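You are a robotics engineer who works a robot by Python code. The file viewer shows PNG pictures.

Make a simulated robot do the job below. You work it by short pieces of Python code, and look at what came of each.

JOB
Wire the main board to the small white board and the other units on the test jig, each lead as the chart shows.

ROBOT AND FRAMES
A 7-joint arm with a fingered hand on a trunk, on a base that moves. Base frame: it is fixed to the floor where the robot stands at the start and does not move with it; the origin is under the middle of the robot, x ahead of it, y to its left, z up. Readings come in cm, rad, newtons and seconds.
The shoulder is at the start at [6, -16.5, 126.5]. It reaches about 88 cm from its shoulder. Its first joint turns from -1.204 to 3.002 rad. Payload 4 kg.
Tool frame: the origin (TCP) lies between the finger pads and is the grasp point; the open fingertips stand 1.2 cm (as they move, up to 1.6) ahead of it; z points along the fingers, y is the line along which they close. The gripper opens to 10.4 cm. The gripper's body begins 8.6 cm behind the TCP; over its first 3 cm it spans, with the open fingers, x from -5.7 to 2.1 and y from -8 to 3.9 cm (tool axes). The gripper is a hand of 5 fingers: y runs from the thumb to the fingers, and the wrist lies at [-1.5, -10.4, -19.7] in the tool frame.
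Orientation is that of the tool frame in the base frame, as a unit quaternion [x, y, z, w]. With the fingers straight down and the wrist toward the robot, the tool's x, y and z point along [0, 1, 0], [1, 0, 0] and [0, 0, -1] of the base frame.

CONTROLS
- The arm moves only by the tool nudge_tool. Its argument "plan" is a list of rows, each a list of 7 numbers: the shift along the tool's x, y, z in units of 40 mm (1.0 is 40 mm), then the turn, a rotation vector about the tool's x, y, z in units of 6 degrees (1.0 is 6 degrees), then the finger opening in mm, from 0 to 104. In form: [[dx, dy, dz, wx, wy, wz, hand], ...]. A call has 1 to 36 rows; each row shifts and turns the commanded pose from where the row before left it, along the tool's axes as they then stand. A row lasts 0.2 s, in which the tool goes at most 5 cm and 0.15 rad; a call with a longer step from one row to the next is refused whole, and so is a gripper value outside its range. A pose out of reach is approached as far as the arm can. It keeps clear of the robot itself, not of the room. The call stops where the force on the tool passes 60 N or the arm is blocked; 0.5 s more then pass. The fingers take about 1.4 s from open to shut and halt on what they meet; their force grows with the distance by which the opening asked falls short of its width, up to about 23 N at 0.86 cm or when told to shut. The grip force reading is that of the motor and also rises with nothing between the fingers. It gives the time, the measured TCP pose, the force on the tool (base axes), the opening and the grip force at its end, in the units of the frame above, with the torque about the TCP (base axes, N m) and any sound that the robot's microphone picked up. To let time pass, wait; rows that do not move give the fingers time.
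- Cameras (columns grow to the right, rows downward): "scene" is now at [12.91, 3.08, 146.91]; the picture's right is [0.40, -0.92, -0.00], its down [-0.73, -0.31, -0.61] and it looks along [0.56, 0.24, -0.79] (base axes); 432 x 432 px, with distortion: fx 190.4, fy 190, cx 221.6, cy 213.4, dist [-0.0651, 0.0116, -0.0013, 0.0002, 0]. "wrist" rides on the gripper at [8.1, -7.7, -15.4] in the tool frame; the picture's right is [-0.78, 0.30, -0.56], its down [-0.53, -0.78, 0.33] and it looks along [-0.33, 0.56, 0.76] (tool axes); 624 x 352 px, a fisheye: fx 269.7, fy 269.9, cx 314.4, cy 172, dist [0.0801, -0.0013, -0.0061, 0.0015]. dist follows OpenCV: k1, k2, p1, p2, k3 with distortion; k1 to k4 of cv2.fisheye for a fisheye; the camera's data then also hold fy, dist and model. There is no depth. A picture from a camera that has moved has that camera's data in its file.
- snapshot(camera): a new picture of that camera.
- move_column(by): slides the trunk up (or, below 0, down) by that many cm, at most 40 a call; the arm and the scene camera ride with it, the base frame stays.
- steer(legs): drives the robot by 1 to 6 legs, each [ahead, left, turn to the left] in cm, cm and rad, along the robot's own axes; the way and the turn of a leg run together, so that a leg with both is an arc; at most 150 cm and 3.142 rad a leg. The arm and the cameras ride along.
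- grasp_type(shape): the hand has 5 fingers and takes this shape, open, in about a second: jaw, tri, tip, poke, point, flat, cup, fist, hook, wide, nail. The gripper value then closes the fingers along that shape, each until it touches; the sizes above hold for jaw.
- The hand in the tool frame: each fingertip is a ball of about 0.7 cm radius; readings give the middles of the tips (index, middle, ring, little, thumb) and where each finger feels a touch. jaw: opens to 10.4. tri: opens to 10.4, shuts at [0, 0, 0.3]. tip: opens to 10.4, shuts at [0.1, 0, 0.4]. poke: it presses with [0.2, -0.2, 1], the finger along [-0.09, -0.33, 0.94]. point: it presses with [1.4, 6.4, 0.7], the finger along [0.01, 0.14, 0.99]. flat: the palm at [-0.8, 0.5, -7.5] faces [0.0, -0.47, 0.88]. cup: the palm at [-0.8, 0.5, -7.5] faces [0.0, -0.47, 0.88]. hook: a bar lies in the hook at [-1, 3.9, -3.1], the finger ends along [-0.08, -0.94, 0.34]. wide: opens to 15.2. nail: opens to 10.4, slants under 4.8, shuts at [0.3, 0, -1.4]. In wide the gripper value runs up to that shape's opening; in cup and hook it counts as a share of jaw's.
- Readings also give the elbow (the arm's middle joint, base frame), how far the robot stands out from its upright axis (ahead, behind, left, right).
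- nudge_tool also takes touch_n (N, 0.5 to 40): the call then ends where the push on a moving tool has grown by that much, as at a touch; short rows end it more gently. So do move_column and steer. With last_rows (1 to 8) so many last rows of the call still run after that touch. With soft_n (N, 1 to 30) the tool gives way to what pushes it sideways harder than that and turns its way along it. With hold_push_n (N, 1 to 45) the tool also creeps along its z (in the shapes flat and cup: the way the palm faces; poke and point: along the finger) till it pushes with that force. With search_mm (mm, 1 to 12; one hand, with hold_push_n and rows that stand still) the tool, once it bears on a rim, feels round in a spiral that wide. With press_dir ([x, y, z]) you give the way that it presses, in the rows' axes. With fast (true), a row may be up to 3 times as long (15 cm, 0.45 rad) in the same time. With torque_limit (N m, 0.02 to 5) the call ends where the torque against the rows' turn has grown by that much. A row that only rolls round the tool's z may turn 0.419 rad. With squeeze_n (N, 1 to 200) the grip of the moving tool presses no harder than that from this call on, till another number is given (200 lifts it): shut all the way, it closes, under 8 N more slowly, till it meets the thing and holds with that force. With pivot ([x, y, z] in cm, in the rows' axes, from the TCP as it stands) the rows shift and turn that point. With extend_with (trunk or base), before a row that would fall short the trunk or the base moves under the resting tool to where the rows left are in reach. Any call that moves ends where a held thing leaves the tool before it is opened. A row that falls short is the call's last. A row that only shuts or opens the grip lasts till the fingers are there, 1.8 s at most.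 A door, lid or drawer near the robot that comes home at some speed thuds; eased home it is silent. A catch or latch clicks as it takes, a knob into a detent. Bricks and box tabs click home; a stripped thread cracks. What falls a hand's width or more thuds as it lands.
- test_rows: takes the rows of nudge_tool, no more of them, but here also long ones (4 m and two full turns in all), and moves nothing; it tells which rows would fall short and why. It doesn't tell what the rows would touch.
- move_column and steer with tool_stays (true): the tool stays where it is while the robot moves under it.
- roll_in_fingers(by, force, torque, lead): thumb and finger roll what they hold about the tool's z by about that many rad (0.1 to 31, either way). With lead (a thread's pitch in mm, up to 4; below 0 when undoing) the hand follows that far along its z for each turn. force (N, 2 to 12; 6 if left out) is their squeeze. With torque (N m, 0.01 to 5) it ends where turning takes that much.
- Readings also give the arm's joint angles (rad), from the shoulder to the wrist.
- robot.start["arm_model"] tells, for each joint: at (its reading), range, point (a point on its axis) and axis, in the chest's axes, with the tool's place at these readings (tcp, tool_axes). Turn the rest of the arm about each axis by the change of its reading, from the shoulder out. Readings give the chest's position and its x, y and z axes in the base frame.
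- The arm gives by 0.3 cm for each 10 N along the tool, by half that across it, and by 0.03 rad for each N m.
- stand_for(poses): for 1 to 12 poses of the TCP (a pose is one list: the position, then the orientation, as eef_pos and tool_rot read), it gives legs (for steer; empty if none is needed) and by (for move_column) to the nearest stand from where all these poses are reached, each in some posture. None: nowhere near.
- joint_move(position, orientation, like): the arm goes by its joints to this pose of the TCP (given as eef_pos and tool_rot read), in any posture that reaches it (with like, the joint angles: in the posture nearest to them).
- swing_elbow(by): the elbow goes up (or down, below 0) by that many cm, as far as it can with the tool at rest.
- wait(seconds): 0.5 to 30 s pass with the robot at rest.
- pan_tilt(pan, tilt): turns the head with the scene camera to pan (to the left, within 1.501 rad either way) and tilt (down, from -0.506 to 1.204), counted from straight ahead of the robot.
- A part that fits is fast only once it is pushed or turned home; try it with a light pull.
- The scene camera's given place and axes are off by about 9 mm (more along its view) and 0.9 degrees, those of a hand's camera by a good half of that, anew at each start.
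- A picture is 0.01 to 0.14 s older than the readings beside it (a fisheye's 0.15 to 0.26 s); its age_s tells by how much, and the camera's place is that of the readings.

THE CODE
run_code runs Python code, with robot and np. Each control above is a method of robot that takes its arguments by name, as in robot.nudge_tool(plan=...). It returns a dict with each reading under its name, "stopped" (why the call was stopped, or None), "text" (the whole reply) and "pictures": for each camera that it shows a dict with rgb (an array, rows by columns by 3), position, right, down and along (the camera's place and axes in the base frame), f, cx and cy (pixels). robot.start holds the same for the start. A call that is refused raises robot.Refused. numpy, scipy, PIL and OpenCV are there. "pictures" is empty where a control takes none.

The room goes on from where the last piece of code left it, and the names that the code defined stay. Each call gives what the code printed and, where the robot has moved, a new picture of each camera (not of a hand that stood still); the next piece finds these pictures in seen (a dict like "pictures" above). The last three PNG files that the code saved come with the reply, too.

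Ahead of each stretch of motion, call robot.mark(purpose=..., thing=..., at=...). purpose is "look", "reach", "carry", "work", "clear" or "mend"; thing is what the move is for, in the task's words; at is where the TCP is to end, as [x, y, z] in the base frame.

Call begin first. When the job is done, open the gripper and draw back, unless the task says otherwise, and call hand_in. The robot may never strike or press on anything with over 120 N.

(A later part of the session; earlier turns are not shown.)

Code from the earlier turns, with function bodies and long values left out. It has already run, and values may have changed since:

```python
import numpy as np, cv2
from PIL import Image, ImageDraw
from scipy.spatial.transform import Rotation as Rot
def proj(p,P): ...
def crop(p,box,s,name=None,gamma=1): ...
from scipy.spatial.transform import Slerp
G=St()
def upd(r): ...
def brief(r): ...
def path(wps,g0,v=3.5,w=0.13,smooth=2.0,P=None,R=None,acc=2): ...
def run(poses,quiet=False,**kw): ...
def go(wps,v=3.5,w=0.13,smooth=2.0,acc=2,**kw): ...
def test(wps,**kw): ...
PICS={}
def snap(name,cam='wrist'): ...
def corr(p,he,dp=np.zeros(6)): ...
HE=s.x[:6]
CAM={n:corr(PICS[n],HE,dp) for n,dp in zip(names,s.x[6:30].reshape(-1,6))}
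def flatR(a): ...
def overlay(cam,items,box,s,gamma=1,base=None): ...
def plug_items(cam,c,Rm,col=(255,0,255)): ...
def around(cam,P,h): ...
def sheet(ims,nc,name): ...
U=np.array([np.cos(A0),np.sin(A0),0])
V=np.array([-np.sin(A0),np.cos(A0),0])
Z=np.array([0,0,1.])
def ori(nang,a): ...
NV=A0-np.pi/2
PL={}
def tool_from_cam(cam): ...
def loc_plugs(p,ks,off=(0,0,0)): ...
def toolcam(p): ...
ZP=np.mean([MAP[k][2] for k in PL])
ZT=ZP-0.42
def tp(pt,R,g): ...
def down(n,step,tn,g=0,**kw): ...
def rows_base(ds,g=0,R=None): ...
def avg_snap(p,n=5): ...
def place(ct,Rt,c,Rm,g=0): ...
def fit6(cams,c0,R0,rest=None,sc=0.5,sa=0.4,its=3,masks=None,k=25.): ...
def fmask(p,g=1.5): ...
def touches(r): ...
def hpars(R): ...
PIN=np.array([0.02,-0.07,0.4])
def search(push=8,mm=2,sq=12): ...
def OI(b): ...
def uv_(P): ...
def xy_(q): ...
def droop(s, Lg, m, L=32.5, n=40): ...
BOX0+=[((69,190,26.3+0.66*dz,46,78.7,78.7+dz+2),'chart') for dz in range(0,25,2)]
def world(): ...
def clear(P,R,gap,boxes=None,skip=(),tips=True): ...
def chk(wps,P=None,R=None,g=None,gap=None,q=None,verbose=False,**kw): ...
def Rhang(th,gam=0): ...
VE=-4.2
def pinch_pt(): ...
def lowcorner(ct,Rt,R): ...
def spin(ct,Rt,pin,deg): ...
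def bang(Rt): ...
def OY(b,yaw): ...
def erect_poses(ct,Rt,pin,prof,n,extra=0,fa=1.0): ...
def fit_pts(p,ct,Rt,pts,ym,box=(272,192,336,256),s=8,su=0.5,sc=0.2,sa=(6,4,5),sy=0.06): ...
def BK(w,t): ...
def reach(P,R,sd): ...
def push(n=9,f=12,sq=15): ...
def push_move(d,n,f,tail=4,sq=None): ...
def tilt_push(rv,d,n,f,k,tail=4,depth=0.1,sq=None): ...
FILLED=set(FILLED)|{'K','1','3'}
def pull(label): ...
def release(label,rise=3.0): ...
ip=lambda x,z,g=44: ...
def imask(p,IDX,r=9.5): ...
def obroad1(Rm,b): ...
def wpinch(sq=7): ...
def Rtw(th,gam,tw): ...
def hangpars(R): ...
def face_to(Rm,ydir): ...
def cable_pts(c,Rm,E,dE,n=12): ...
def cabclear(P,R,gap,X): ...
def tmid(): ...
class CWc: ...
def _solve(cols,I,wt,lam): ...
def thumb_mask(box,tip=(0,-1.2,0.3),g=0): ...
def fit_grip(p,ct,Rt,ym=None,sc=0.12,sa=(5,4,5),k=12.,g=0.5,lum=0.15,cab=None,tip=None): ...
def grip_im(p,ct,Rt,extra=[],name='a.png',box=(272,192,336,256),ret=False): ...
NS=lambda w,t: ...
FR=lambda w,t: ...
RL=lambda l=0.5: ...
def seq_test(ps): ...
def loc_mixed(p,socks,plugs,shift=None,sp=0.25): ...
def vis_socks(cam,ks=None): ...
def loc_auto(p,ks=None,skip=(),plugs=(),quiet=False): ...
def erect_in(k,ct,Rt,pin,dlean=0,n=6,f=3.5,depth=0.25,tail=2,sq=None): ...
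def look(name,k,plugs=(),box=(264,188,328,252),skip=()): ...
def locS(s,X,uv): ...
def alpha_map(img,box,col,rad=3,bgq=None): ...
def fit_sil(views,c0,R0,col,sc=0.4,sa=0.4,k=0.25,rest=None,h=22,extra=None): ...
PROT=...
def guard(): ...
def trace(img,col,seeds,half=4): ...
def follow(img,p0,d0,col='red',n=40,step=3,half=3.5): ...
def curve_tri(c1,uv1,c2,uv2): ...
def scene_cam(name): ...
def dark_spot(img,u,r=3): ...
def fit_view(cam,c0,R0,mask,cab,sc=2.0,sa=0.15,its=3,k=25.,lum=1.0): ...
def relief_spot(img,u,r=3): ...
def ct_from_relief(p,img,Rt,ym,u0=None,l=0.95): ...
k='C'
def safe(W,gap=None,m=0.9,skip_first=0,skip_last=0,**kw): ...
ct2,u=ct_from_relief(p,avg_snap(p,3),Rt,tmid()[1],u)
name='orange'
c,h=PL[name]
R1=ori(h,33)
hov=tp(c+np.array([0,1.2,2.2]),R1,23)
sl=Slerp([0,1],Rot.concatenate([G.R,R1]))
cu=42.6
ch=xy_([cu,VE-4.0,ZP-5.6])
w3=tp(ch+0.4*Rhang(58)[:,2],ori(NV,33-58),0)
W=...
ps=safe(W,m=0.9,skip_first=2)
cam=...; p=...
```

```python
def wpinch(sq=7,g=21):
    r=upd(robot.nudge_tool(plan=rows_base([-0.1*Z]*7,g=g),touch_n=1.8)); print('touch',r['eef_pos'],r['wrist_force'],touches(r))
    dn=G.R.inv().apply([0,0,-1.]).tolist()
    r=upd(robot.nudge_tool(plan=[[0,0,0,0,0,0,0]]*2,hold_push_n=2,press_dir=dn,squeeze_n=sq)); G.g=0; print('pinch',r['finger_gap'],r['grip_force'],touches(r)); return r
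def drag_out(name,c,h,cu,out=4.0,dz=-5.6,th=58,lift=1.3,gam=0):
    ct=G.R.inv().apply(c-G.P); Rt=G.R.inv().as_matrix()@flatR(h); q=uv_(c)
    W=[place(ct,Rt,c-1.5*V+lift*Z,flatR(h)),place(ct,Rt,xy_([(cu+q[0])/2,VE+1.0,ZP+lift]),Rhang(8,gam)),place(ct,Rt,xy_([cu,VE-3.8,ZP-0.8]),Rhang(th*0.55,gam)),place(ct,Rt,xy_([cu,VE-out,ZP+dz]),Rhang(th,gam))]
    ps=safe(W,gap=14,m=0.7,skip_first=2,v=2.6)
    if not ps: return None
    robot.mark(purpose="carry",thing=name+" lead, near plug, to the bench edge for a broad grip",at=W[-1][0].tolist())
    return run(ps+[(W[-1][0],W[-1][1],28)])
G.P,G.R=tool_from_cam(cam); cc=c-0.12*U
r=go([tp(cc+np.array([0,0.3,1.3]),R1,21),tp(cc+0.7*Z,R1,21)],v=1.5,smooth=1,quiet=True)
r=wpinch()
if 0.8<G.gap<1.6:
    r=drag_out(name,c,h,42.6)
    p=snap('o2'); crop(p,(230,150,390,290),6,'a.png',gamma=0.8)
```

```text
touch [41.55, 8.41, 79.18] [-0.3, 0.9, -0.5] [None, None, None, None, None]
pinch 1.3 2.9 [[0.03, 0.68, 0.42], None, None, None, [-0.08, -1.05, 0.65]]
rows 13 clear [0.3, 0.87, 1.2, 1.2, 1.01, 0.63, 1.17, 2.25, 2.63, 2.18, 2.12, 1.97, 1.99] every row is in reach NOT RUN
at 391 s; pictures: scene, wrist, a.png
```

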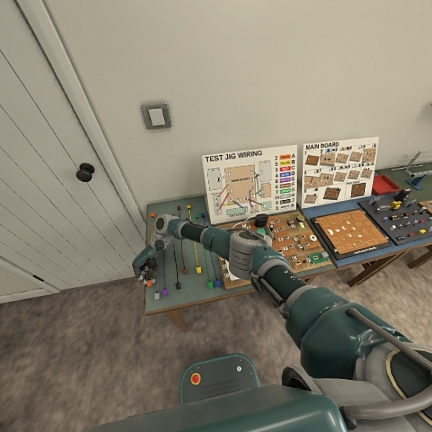

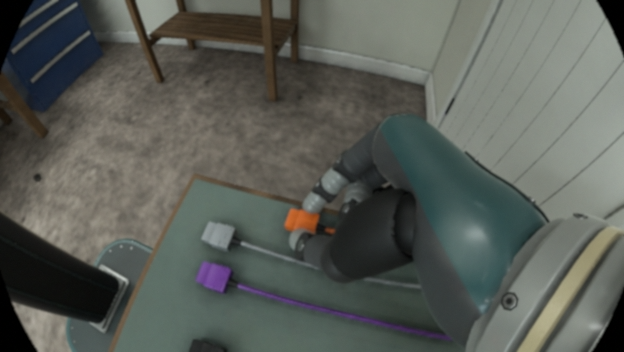

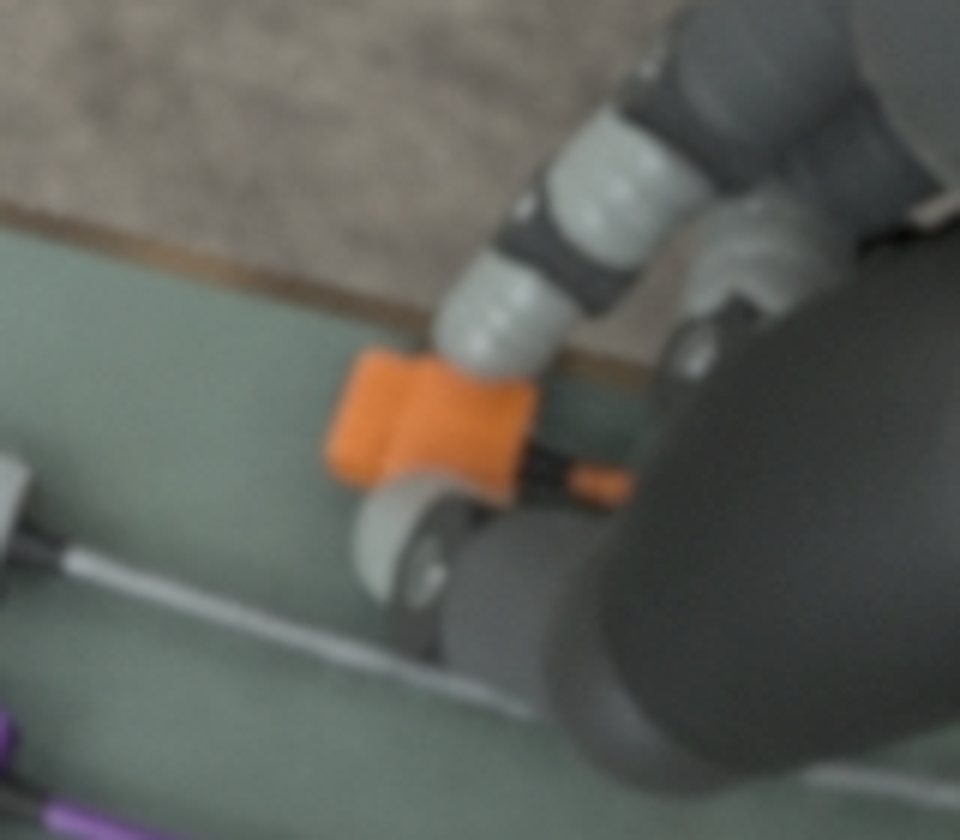

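```python
def drag_out(name,c,h,cu,out=4.0,dz=-5.6,th=58,lift=1.4,gam=0):
    ct=G.R.inv().apply(c-G.P); Rt=G.R.inv().as_matrix()@flatR(h); q=uv_(c)
    W=[place(ct,Rt,c-1.5*V+lift*Z,flatR(h)),place(ct,Rt,xy_([(cu+q[0])/2,VE+0.3,ZP+lift]),Rhang(8,gam)),place(ct,Rt,xy_([cu,VE-3.8,ZP-0.8]),Rhang(th*0.55,gam)),place(ct,Rt,xy_([cu,VE-out,ZP+dz]),Rhang(th,gam))]
    ps=safe(W,gap=14,m=0.5,skip_first=2,v=2.6)
    if not ps: return None
    robot.mark(purpose="carry",thing=name+" lead, near plug, to the bench edge for a broad grip",at=W[-1][0].tolist())
    return run(ps+[(W[-1][0],W[-1][1],28)])
r=drag_out(name,c,h,42.6)
p=snap('o2'); crop(p,(230,150,390,290),6,'a.png',gamma=0.8)
```

```text
rows 13 clear [0.33, 0.95, 1.3, 1.31, 1.16, 0.86, 1.32, 2.25, 2.67, 2.2, 2.11, 1.97, 1.99] every row is in reach OK
t 395.2 | eef_pos [42.85, -6.55, 73.48] | tool_rot [0.705, -0.676, -0.154, -0.15] | wrist_force [-0.5, -0.4, -0.8] | wrist_torque [-0.03, 0.01, 0.0] | finger_gap 2.8 | grip_force 0.2 | joint angles [0.653, 0.271, -1.794, 1.803, 0.014, -0.85, 0.232] | elbow [84.15, -9.09, 98.79]
   >> None ["joints allow a turn about the tool's z of: [2.094, -2.443]"]
   err [-0.03  0.04 -0.1 ] [-0.23  0.12 -0.51]
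at 395 s; pictures: scene, wrist, a.png
```

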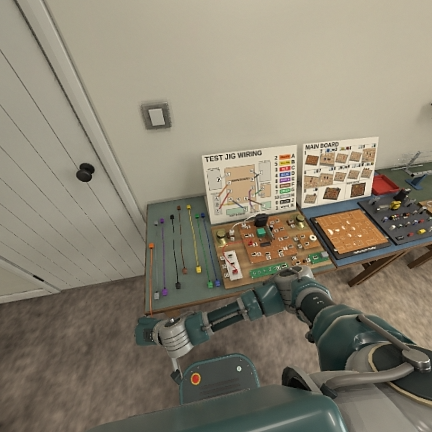

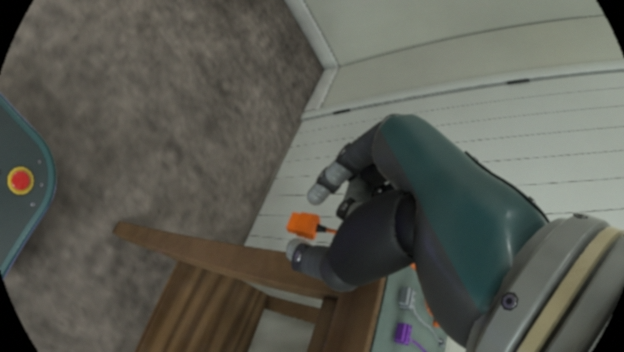

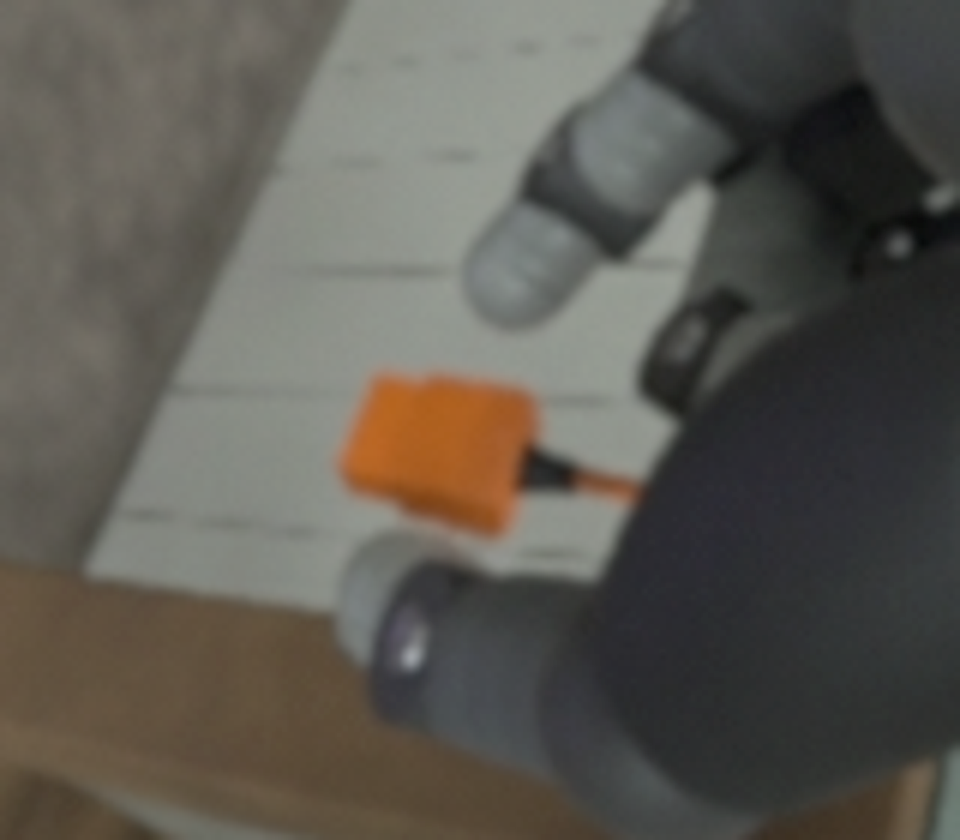

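```python
p=snap('o2'); cam=corr(p,HE); CAM['o2']=cam
c1,R1_,e=fit6([cam],xy_([42.6,VE-3.7,ZP-6.2]),Rhang(70),sc=0.25,sa=0.3,masks=[fmask(p,0.5)]); print(uv_(c1),hangpars(R1_),e)
overlay(cam,plug_items(cam,c1,R1_),around(cam,c1,28),8,0.7).save('a.png')
def bestb(c,Rm,bs=range(20,115,3),m=1.1,back=0.3,gap=20):
    for b in bs:
        w=tp(c-back*Rm[:,0],obroad1(Rm,b),gap)
        if clear(*w)[0]>=m: return b
b=bestb(c1,R1_); print(b,[ (b_,clear(*tp(c1-0.3*R1_[:,0],obroad1(R1_,b_),20))) for b_ in (70,80,90)])
```

```text
[42.6  -7.85 72.76] droop 70 gam 0 t-yaw -4 t_z 0.34 5.5103537666374205
95 [(70, (-1.15, 'slab', [1.2, 2.9, -7.2])), (80, (-0.56, 'slab', [1.2, 2.9, -7.2])), (90, (0.7, 'slab', [1.2, 2.9, -7.2]))]
at 395 s; pictures: a.png
```

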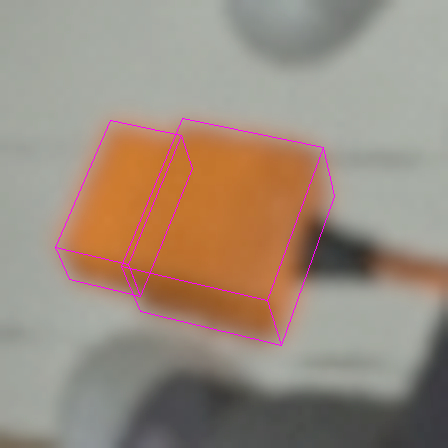

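```python
def to_side(name,c1,R1_,b):
    Rs=obroad1(R1_,b); zt=Rs.apply([0,0,1.]); xt=Rs.apply([1.,0,0]); sl=Slerp([0,1],Rot.concatenate([G.R,Rs])); Rm_=Slerp([0,1],Rot.concatenate([sl(0.5),OY(45,0)]))(0.4)
    for o in (3.0,4.0,5.0,6.5):
        W=[(G.P+1.5*Z-2.2*V+0.3*U,Slerp([0,1],Rot.concatenate([G.R,Rm_]))(0.1),28),tp(c1+2.0*Z+3.5*U-o*V,Rm_,26),tp(c1-2.8*zt-1.3*xt,Rs,24)]
        ps=path(W,G.g,w=0.145,smooth=3); X=cable_pts(c1,R1_,xy_([uv_(c1)[0],VE,78.5]),(0.85*V+0.5*Z)); X=np.vstack([X,c1+0.8*R1_[:,1],c1-0.8*R1_[:,1],c1+1.3*R1_[:,0]])
        cl=[clear(p_,r_,g_)[0] for p_,r_,g_ in ps]; cc=[cabclear(p_,r_,g_,X)[0] for p_,r_,g_ in ps]
        if min(cl)>1.5 and min(cc[2:])>0.5: break
    t=seq_test(ps); print(o,cl,cc,t); chk(W,w=0.145,smooth=3)
    if t.startswith('every') and min(cl)>1.3:
        robot.mark(purpose="reach",thing=name+" lead, near plug, by its broad faces",at=tp(c1,Rs,0)[0].tolist()); return run(ps)
r=to_side(name,c1,R1_,92)
if r:
    p=snap('o3'); cam=corr(p,HE); CAM['o3']=cam
    c2,R2_,e=fit6([CAM['o2'],cam],c1,R1_,sc=0.5,sa=0.2,masks=[fmask(PICS['o2']),fmask(p)]); print(uv_(c2),hangpars(R2_),e)
    c3,R3,e=fit6([cam],c2,R2_,sc=0.06,sa=0.03,masks=[fmask(p)]); print(uv_(c3),hangpars(R3),e)
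    sheet([overlay(cm,plug_items(cm,c_,R_),around(cm,c_,28),8,0.7) for cm,c_,R_ in ((CAM['o2'],c2,R2_),(cam,c3,R3))],2,'a.png')
```

```text
6.5 [2.33, 3.21, 3.44, 3.44, 3.23, 3.1, 3.09, 3.17, 3.22, 3.22, 3.34, 3.44, 3.39, 3.13, 2.97, 2.33, 1.75, 1.42, 1.73, 2.4, 2.67] [0.79, 1.94, 2.49, 2.83, 2.81, 2.98, 3.19, 3.42, 3.66, 3.89, 4.09, 4.0, 3.61, 2.94, 2.23, 1.66, 1.33, 1.35, 1.7, 2.1, 2.05] every row is in reach
rows 21 clear [2.33, 3.21, 3.44, 3.44, 3.23, 3.1, 3.09, 3.17, 3.22, 3.22, 3.34, 3.44, 3.39, 3.13, 2.97, 2.33, 1.75, 1.42, 1.73, 2.4, 2.67] min (1.42, 'slab', [1.2, 2.9, -7.2]) arm (10.3, 'slab') ik 0.0 margin 0.6 q [-0.08  0.34 -1.07  1.31  0.4   0.41  1.62]
t 399.7 | eef_pos [46.0, -6.44, 71.63] | tool_rot [-0.126, -0.691, 0.114, 0.703] | wrist_force [0.0, -1.1, -0.3] | wrist_torque [-0.01, -0.01, 0.0] | finger_gap 2.45 | grip_force 0.2 | joint angles [-0.079, 0.337, -1.054, 1.311, 0.361, 0.408, 1.646] | elbow [87.07, -30.52, 92.55]
   >> None ["joints allow a turn about the tool's z of: [3.142, -1.047]"]
   err [-0.1  -0.13  0.17] [0.13 0.16 0.62]
[42.57 -7.79 72.73] droop 68 gam -0 t-yaw -4 t_z 0.38 6.665018931972003
[42.49 -7.76 72.78] droop 68 gam 16 t-yaw -3 t_z 0.37 7.388492863483894
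at 400 s; pictures: scene, wrist, a.png
```

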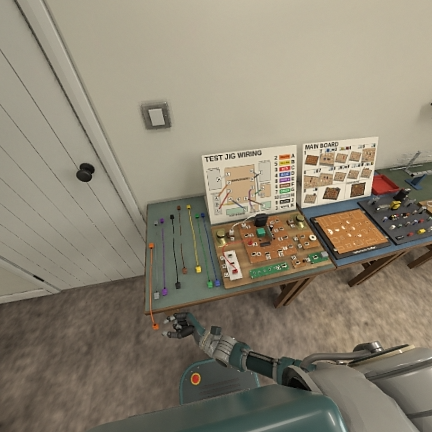

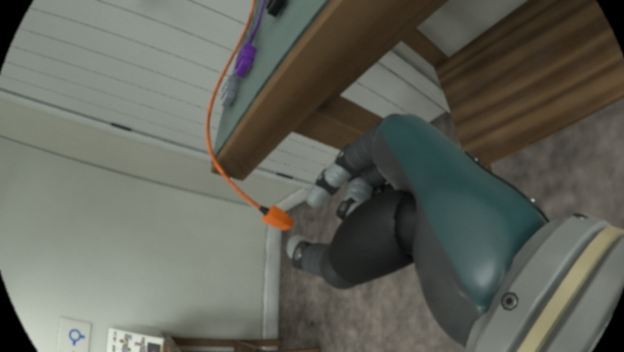

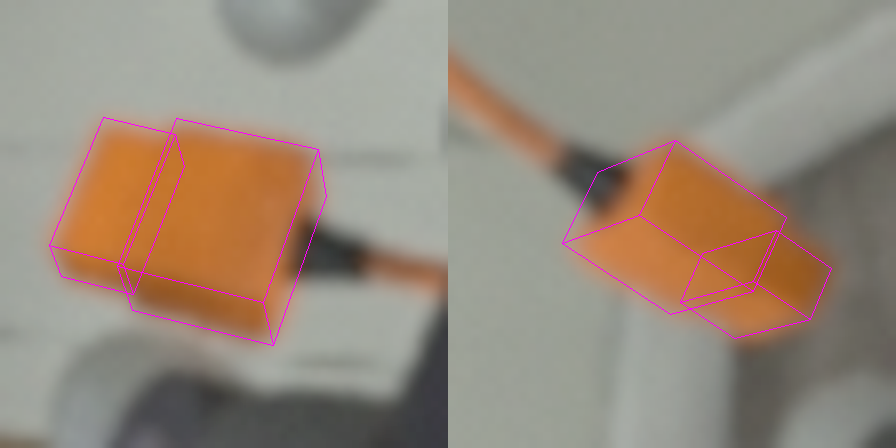

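```python
s=snap('s_now','scene'); p=snap('o4')
Image.fromarray(s['rgb']).resize((1080,1080),Image.LANCZOS).save('a.png')
Image.fromarray(p['rgb']).resize((1248,704),Image.LANCZOS).save('b.png')
print(G.P,G.R.as_quat(),PIN,c2,hangpars(R2_),c3, uv_(c2),uv_(c3))
print(G.r['text'])
```

```text
[46.   -6.44 71.63] [-0.13 -0.69  0.11  0.7 ] [ 0.02 -0.07  0.4 ] [42.89 -5.78 72.73] droop 68 gam -0 t-yaw -4 t_z 0.38 [42.81 -5.75 72.78] [42.57 -7.79 72.73] [42.49 -7.76 72.78]
t: 399.7
eef_pos: [46.0, -6.44, 71.63]
tool_rot: [-0.126, -0.691, 0.114, 0.703]
wrist_force: [0.0, -1.1, -0.3]
wrist_torque: [-0.01, -0.01, 0.0]
finger_gap: 2.45
grip_force: 0.2
shape: tip
fingertips: [[-0.04, 2.02, 0.34], [-0.76, -0.38, -4.69], [-2.5, -0.66, -5.49], [-3.56, -0.91, -6.22], [0.05, -1.97, 0.27]]
joint angles: [-0.079, 0.337, -1.054, 1.311, 0.361, 0.408, 1.646]
elbow: [87.07, -30.52, 92.55]
joints allow a turn about the tool's z of: [3.142, -1.047]
trunk travel left (down, up): [-75.0, 16.0]
robot x, y, heading: [60.95, -35.53, 1.584]
stands out: [33.5, 24.0, 24.0, 34.3]
chest position: [61.29, -35.18, 125.47]
chest axes: [[-0.0119, 0.9999, -0.0005], [-0.9999, -0.0119, 0.0014], [0.0014, 0.0005, 1.0]]
head pan, tilt: [-0.199, 0.852]
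at 400 s; pictures: a.png, b.png
```

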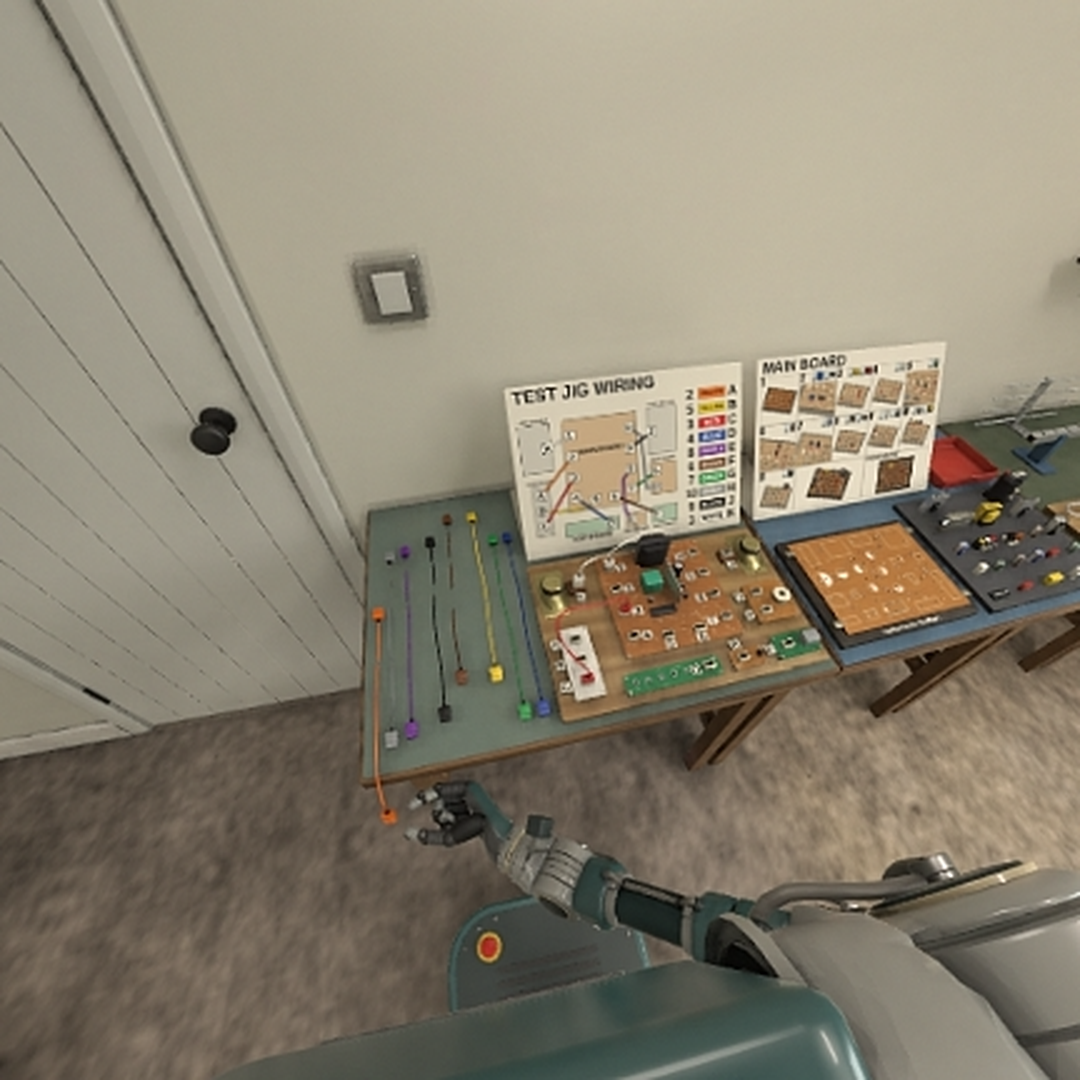

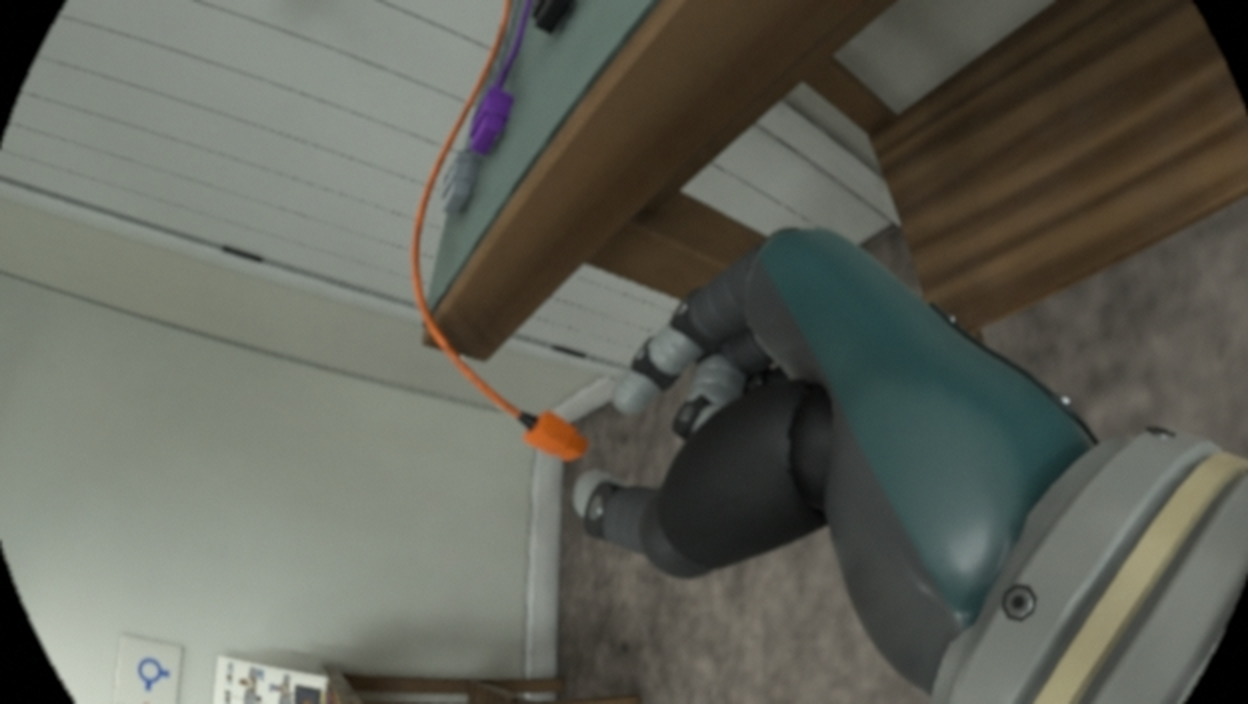

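```python
guard()
cam=CAM['o3']; G.P,G.R=tool_from_cam(cam); print(G.P,G.R.as_quat())
for b in (80,85,88,92,95,100):
    Rs=obroad1(R2_,b); w=tp(c2-0.38*R2_[:,0],Rs,20); print(b,clear(*w))
sheet([overlay(cam,plug_items(cam,c2,R2_),around(cam,c2,24),10,0.8),overlay(cam,plug_items(cam,c3,R2_),around(cam,c2,24),10,0.8)],2,'a.png')
```

```text
[46.11 -6.52 71.55] [-0.13 -0.69  0.11  0.7 ]
80 (-0.61, 'slab', [1.2, 2.9, -7.2])
85 (0.04, 'slab', [1.2, 2.9, -7.2])
88 (0.43, 'slab', [1.2, 2.9, -7.2])
92 (0.96, 'slab', [1.2, 2.9, -7.2])
95 (1.36, 'slab', [1.2, 2.9, -7.2])
100 (2.01, 'slab', [0.9, 3.1, -5.3])
at 400 s; pictures: a.png
```

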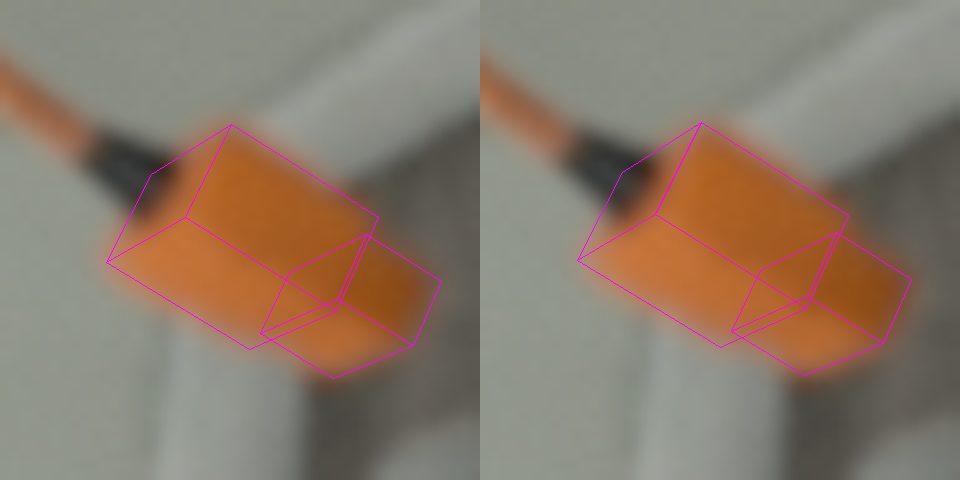

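```python
cm_=(c2+c3)/2; Rs=obroad1(R2_,94); w=tp(cm_-0.35*R2_[:,0],Rs,20)
ps=safe([w],m=1.0,v=2.0)
if ps:
    robot.mark(purpose="reach",thing="orange lead, near plug, by its broad faces",at=w[0].tolist()); run(ps)
    import time; p=snap('o5'); p=snap('o5')
    ct=w[1].inv().apply(cm_-w[0]); Rt=w[1].inv().as_matrix()@R2_
    print(ct,G.r['fingertips'])
    tc=toolcam(p); IDX=np.array(G.r['fingertips'][0])
    grip_im(p,ct,Rt,extra=[((0,255,0),proj(tc,[PIN]))])
```

```text
rows 4 clear [2.5, 1.95, 1.41, 1.23] every row is in reach OK
t 400.9 | eef_pos [43.24, -5.52, 73.05] | tool_rot [-0.144, -0.677, 0.126, 0.711] | wrist_force [-0.3, 0.3, -0.2] | wrist_torque [0.04, -0.04, 0.01] | finger_gap 1.88 | grip_force 0.1 | joint angles [-0.07, 0.283, -1.044, 1.33, 0.384, 0.339, 1.648] | elbow [85.67, -30.34, 92.24]
   >> None ["joints allow a turn about the tool's z of: [2.967, -1.222]"]
   err [-0.    0.07  0.03] [ 0.06  0.   -0.13]
[-0.33 -0.07  0.38] [[0.11, 1.68, 0.37], [-0.9, -0.38, -4.73], [-2.5, -0.66, -5.49], [-3.62, -0.84, -6.19], [0.03, -1.77, 0.26]]
at 401 s; pictures: scene, wrist, a.png
```

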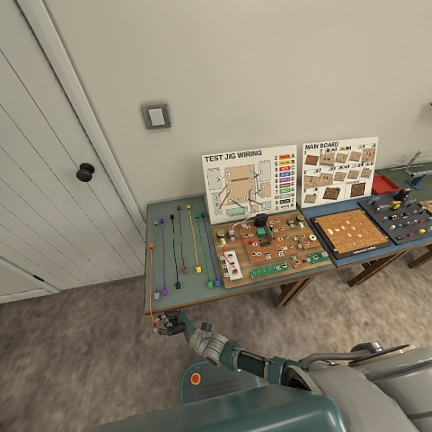

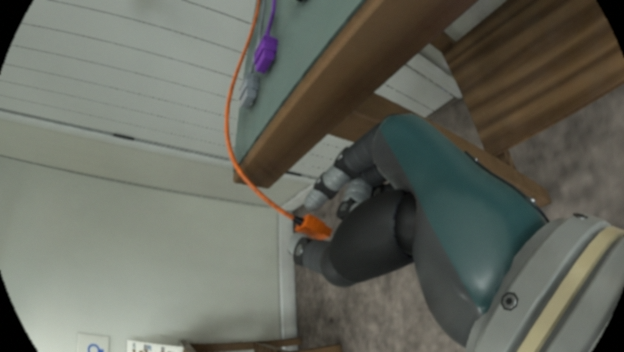

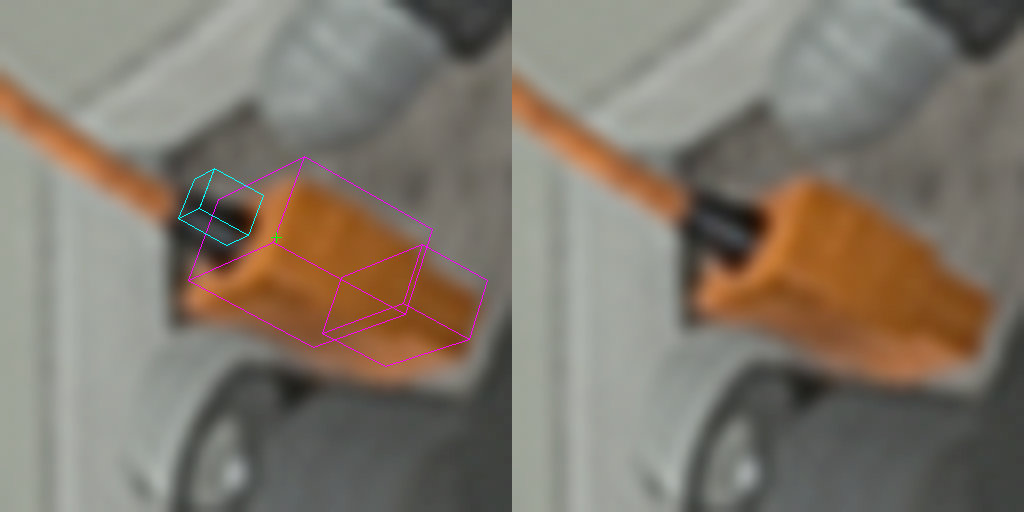

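```python
p=PICS['o5']
cam5,ob=loc_plugs(p,['grey','purple']); CAM['o5']=cam5
c5,R5,e=fit6([CAM['o3'],cam5],cm_,R2_,sa=0.15); print(uv_(c5),hangpars(R5),e)
P5,Q5=tool_from_cam(cam5); print('tool',P5,G.P,'ct',Q5.inv().apply(c5-P5),hpars(Q5.inv().as_matrix()@R5), bang(Q5.inv().as_matrix()@R5))
# with raw poses
ca=corr(PICS['o4'],HE); cb=corr(p,HE)
c6,R6,e=fit6([ca,cb],cm_,R2_,sa=0.15); print('raw',uv_(c6),hangpars(R6),e,'ct',G.R.inv().apply(c6-G.P))
c7,R7,e=fit6([cb],c6,R6,sa=0.15,sc=1.0); print('single',uv_(c7),hangpars(R7),e,'ct',G.R.inv().apply(c7-G.P))
sheet([overlay(cam5,plug_items(cam5,c5,R5),around(cam5,c5,24),10,0.8),overlay(CAM['o3'],plug_items(CAM['o3'],c5,R5),around(CAM['o3'],c5,24),10,0.8)],2,'a.png')
```

```text
loc n 2 d [-0.02  0.07  0.04] [ 0.01 -0.01 -0.01]
[42.41 -7.78 72.7 ] droop 69 gam 12 t-yaw -1 t_z 0.34 8.003640186813493
tool [43.15 -5.45 72.94] [43.24 -5.52 73.05] ct [-0.37 -0.22  0.4 ] [-89.43   1.72 -86.79] 89.4296358032478
raw [40.95 -7.24 72.09] droop 66 gam 5 t-yaw -4 t_z 0.41 8.344986660952122 ct [-0.91  0.52  1.96]
single [40.48 -7.18 71.86] droop 65 gam 1 t-yaw -8 t_z 0.43 8.664477669966253 ct [-1.14  0.64  2.42]
at 401 s; pictures: a.png
```

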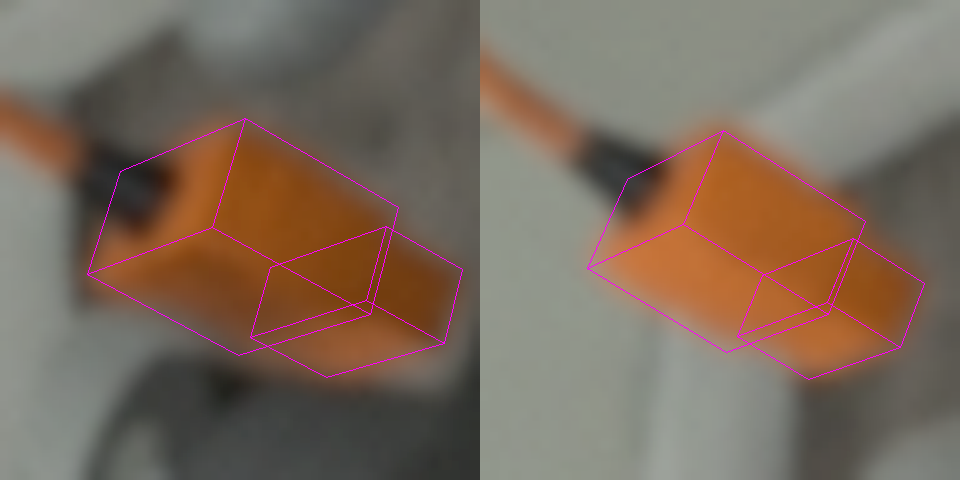

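```python
print([k for k in CAM if k.startswith('o')])
for ks in (['o2','o5'],['o2','o3','o5']):
    c6,R6,e=fit6([CAM[k] for k in ks],cm_,R2_,sa=0.15,sc=1.0); print(ks,uv_(c6),hangpars(R6),e,'ct',Q5.inv().apply(c6-P5))
sc_=scene_cam('so5')
tips=np.array(G.r['fingertips'])
it=plug_items(sc_,c6,R6)+[((0,255,0),proj(sc_,[P5+Q5.apply(tips[i])])) for i in (0,4)]
sheet([overlay(sc_,it,around(sc_,c6,16),16,0.8),crop(sc_,around(sc_,c6,16),16,gamma=0.8)],2,'a.png')
```

```text
['o1', 'o2', 'o3', 'o5']
['o2', 'o5'] [42.63 -7.92 72.81] droop 69 gam -0 t-yaw -3 t_z 0.36 6.528022914749713 ct [-0.3  -0.38  0.17]
['o2', 'o3', 'o5'] [42.59 -7.83 72.76] droop 69 gam 2 t-yaw -2 t_z 0.35 7.297974686584138 ct [-0.32 -0.28  0.22]
scene shift [-0.2 -0.4]
at 401 s; pictures: a.png
```

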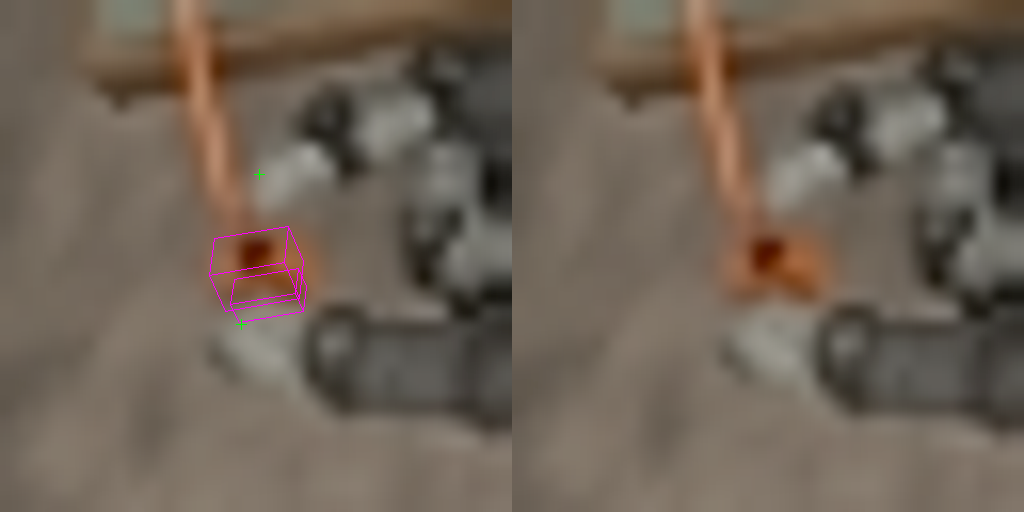

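```python
robot.mark(purpose="reach",thing="orange lead, near plug, by its broad faces",at=(G.P+G.R.apply([0,-0.2,-0.1])).tolist())
r=upd(robot.nudge_tool(plan=[[0,-0.2/4,-0.1/4,0,0,0,18],[0,0,0,0,0,0,0]],squeeze_n=6)); G.g=0; brief(r); print(touches(r),r['fingertips'])
p=snap('o6'); p=snap('o6'); ym=tmid()[1]
ct=np.array([-0.33,ym,0.38]); Rt=Q5.inv().as_matrix()@R6
grip_im(p,ct,Rt,extra=[((0,255,0),proj(toolcam(p),[tmid()]))]); print(tmid(),bang(Rt))
```

```text
t 402.2 | eef_pos [43.4, -5.5, 73.08] | tool_rot [-0.144, -0.677, 0.126, 0.711] | wrist_force [0.1, -0.1, 0.5] | wrist_torque [0.0, 0.01, 0.02] | finger_gap 0.7 | grip_force 5.5 | joint angles [-0.075, 0.288, -1.042, 1.339, 0.384, 0.337, 1.646] | elbow [85.55, -30.29, 92.41]
   >> None ['touch: [[0.06, 0.44, 0.36], -, -, -, [0.13, -0.49, 0.4]]', "joints allow a turn about the tool's z of: [2.967, -1.222]"]
[[0.06, 0.44, 0.36], None, None, None, [0.13, -0.49, 0.4]] [[0.14, 0.9, 0.41], [-0.83, -0.36, -4.96], [-2.53, -0.72, -5.72], [-3.69, -0.77, -6.51], [-0.07, -1.04, 0.28]]
[ 0.1  -0.02  0.38] 93.23202222906625
at 402 s; pictures: scene, wrist, a.png
```

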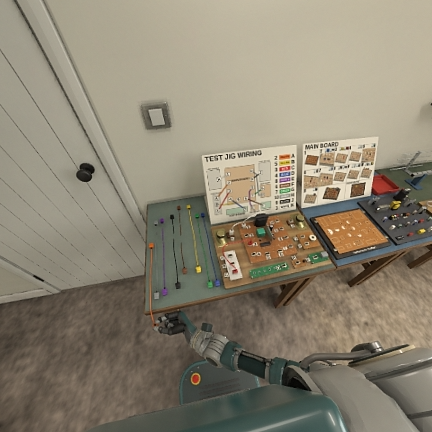

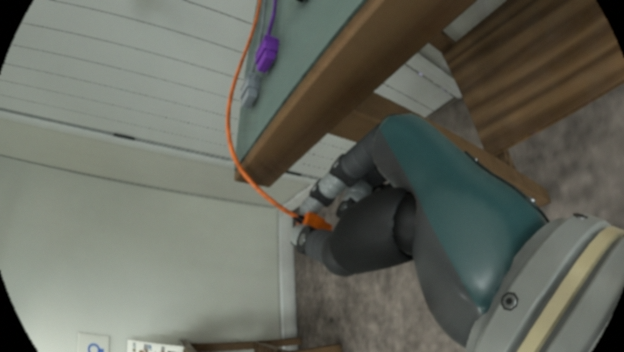

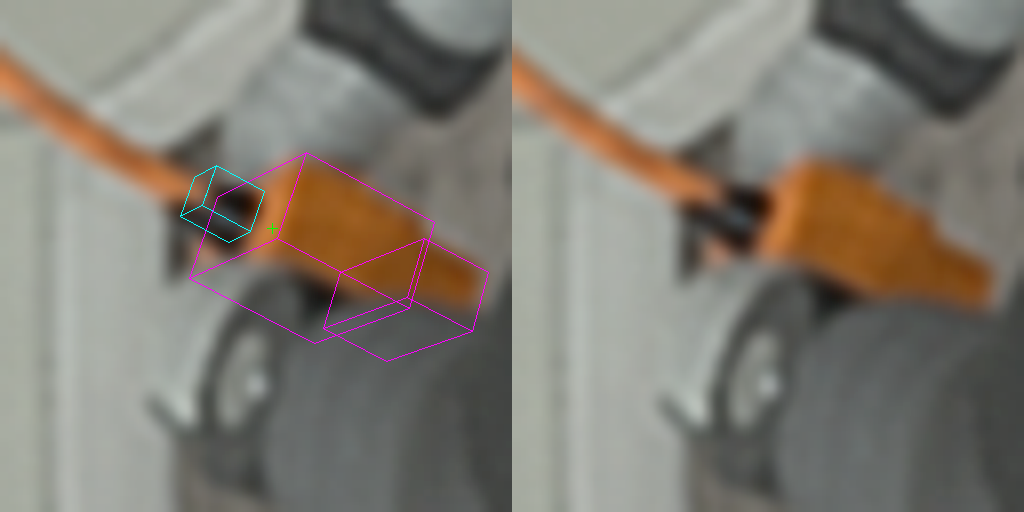

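```python
import linecache
print(to_side.__code__.co_filename)
ks=[k for k in linecache.cache if '<' in k or 'piece' in k or 'code' in k.lower()][:200]; print(len(ks),ks[-5:])
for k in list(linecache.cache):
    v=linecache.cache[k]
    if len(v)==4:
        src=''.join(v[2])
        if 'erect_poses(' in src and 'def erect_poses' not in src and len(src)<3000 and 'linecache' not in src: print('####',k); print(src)
```

```text
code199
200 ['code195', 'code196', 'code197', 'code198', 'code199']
at 402 s; pictures: none, as the robot has not moved
```

```python
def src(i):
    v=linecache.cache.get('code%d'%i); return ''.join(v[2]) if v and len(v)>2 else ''
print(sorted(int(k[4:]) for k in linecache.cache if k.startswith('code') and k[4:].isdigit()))
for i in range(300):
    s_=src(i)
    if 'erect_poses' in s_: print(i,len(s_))
```

```text
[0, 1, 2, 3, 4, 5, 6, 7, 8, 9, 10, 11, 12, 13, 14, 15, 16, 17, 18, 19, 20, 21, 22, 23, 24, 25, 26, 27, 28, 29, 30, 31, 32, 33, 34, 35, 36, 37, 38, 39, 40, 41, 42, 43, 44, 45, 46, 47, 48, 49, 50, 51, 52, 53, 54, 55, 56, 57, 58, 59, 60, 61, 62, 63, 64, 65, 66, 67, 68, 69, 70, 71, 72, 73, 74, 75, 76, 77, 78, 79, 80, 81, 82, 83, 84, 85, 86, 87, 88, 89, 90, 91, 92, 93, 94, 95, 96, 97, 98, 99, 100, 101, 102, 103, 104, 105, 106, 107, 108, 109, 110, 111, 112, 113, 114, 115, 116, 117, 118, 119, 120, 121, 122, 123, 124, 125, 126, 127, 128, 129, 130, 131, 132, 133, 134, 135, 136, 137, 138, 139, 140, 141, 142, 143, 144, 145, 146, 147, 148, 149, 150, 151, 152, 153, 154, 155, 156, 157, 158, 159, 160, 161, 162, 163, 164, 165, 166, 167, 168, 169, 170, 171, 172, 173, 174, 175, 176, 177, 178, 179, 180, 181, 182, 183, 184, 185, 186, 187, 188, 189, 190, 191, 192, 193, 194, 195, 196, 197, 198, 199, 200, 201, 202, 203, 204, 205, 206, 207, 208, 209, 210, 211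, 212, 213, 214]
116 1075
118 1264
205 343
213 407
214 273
at 402 s; pictures: none, as the robot has not moved
```

```python
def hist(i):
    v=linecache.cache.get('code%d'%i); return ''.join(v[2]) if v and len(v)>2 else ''
ONMAT={'grey','purple','black','brown','yellow','green','blue'}
_world0=world
def world():
    B=_world0()
    for k in ONMAT:
        q=uv_(PL[k][0]); B.append(((q[0]-.85,q[0]+.85,q[1]-1.45,q[1]+1.0,78,79.0),'P'+k))
    return B
print('world' in PROT, BOX0[:2],VE)
ct,u=ct_from_relief(p,avg_snap(p,3),Rt,tmid()[1],proj(toolcam(p),ct-0.95*Rt[:,0])[0]); print(ct,u)
cam=loc_plugs(p,['grey','purple'])[0]; print(tool_from_cam(cam)[0],G.P)
for uu in (42,44,46,48,52,55):
  for vv in (-2.6,-3.2):
    o=[]
    for b in (44,48,52,56):
        R_=OI(b); K=lowcorner(ct,Rt,R_); P_=xy_([uu,vv,ZT])-R_.apply(K); cl=clear(P_,R_,7,tips=False); o.append((b,cl[0],cl[1]))
    print(uu,vv,o)
```

```text
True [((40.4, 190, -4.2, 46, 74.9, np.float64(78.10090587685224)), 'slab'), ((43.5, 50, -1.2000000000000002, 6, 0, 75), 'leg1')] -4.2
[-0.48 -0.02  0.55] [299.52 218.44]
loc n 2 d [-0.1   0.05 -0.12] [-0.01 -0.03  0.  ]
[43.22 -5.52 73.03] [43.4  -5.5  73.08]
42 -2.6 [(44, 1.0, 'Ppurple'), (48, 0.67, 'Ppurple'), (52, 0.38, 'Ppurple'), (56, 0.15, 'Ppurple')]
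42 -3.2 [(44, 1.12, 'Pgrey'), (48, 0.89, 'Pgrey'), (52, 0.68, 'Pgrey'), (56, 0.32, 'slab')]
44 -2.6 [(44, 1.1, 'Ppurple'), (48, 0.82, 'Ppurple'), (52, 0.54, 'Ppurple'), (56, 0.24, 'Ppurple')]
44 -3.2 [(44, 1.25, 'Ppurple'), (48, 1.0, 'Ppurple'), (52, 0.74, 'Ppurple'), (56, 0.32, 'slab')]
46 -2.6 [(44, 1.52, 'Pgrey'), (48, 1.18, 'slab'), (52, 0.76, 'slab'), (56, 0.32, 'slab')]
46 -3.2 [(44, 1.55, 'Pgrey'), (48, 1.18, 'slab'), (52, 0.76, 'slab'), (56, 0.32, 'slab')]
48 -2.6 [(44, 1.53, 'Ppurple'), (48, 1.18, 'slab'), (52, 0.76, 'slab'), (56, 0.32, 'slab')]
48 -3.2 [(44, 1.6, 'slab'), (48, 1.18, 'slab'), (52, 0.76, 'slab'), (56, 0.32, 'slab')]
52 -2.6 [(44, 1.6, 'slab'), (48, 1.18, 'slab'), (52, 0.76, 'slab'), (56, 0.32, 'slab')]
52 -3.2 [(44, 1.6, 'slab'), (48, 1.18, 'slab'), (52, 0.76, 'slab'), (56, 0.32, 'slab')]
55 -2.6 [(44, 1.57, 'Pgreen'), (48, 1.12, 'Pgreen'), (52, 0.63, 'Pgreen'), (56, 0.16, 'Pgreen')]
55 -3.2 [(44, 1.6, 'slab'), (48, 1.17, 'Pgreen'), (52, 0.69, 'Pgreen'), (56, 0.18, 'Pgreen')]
at 402 s; pictures: none, as the robot has not moved
```

```python
PROT['world']=world
ct=np.array([-0.33,-0.02,0.45]); G.P,G.R=tool_from_cam(cam)
def to_mat(label,uu,vv=-2.7,lean=48,touch=True):
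    Rp=OI(lean); K=lowcorner(ct,Rt,Rp); Kw=xy_([uu,vv,ZT]); sl=Slerp([0,1],Rot.concatenate([G.R,Rp]))
    for o,zz in ((2.0,3.6),(2.6,3.6),(3.2,3.6),(4,3.6)):
        W=[(G.P-o*V+zz*Z,sl(0.2),0),(Kw-(o+0.8)*V+2.8*Z-Rp.apply(K),sl(0.8),0),(Kw+0.6*Z-Rp.apply(K),Rp,0)]
        ps=safe(W,gap=7,m=0.95,v=2.5)
        if ps: break
    if not ps: return None
    robot.mark(purpose="work",thing=label+": stand it upright in the pinch",at=W[-1][0].tolist())
    r=run(ps)
    if touch: r=down(9,0.12,2.0); print('corner',uv_(G.P+G.R.apply(K)))
    return r
r=to_mat("orange lead, near plug",46.3)
p=snap('o7'); p=snap('o7'); grip_im(p,ct,Rt,box=(280,192,344,256))
```

```text
rows 10 clear [0.69, 0.53, 0.75, 0.48, 0.3, 0.61, 1.45, 2.1, 1.44, 0.93] every row is in reach NOT RUN
rows 10 clear [0.75, 0.83, 1.29, 1.03, 0.67, 1.06, 1.68, 2.12, 1.45, 0.93] every row is in reach NOT RUN
rows 10 clear [0.81, 1.12, 1.84, 1.61, 1.13, 1.53, 1.94, 2.13, 1.45, 0.93] every row is in reach NOT RUN
rows 11 clear [0.9, 1.27, 2.42, 2.55, 2.03, 2.04, 2.39, 2.28, 2.07, 1.41, 0.93] every row is in reach NOT RUN
at 402 s; pictures: scene, wrist, a.png
```

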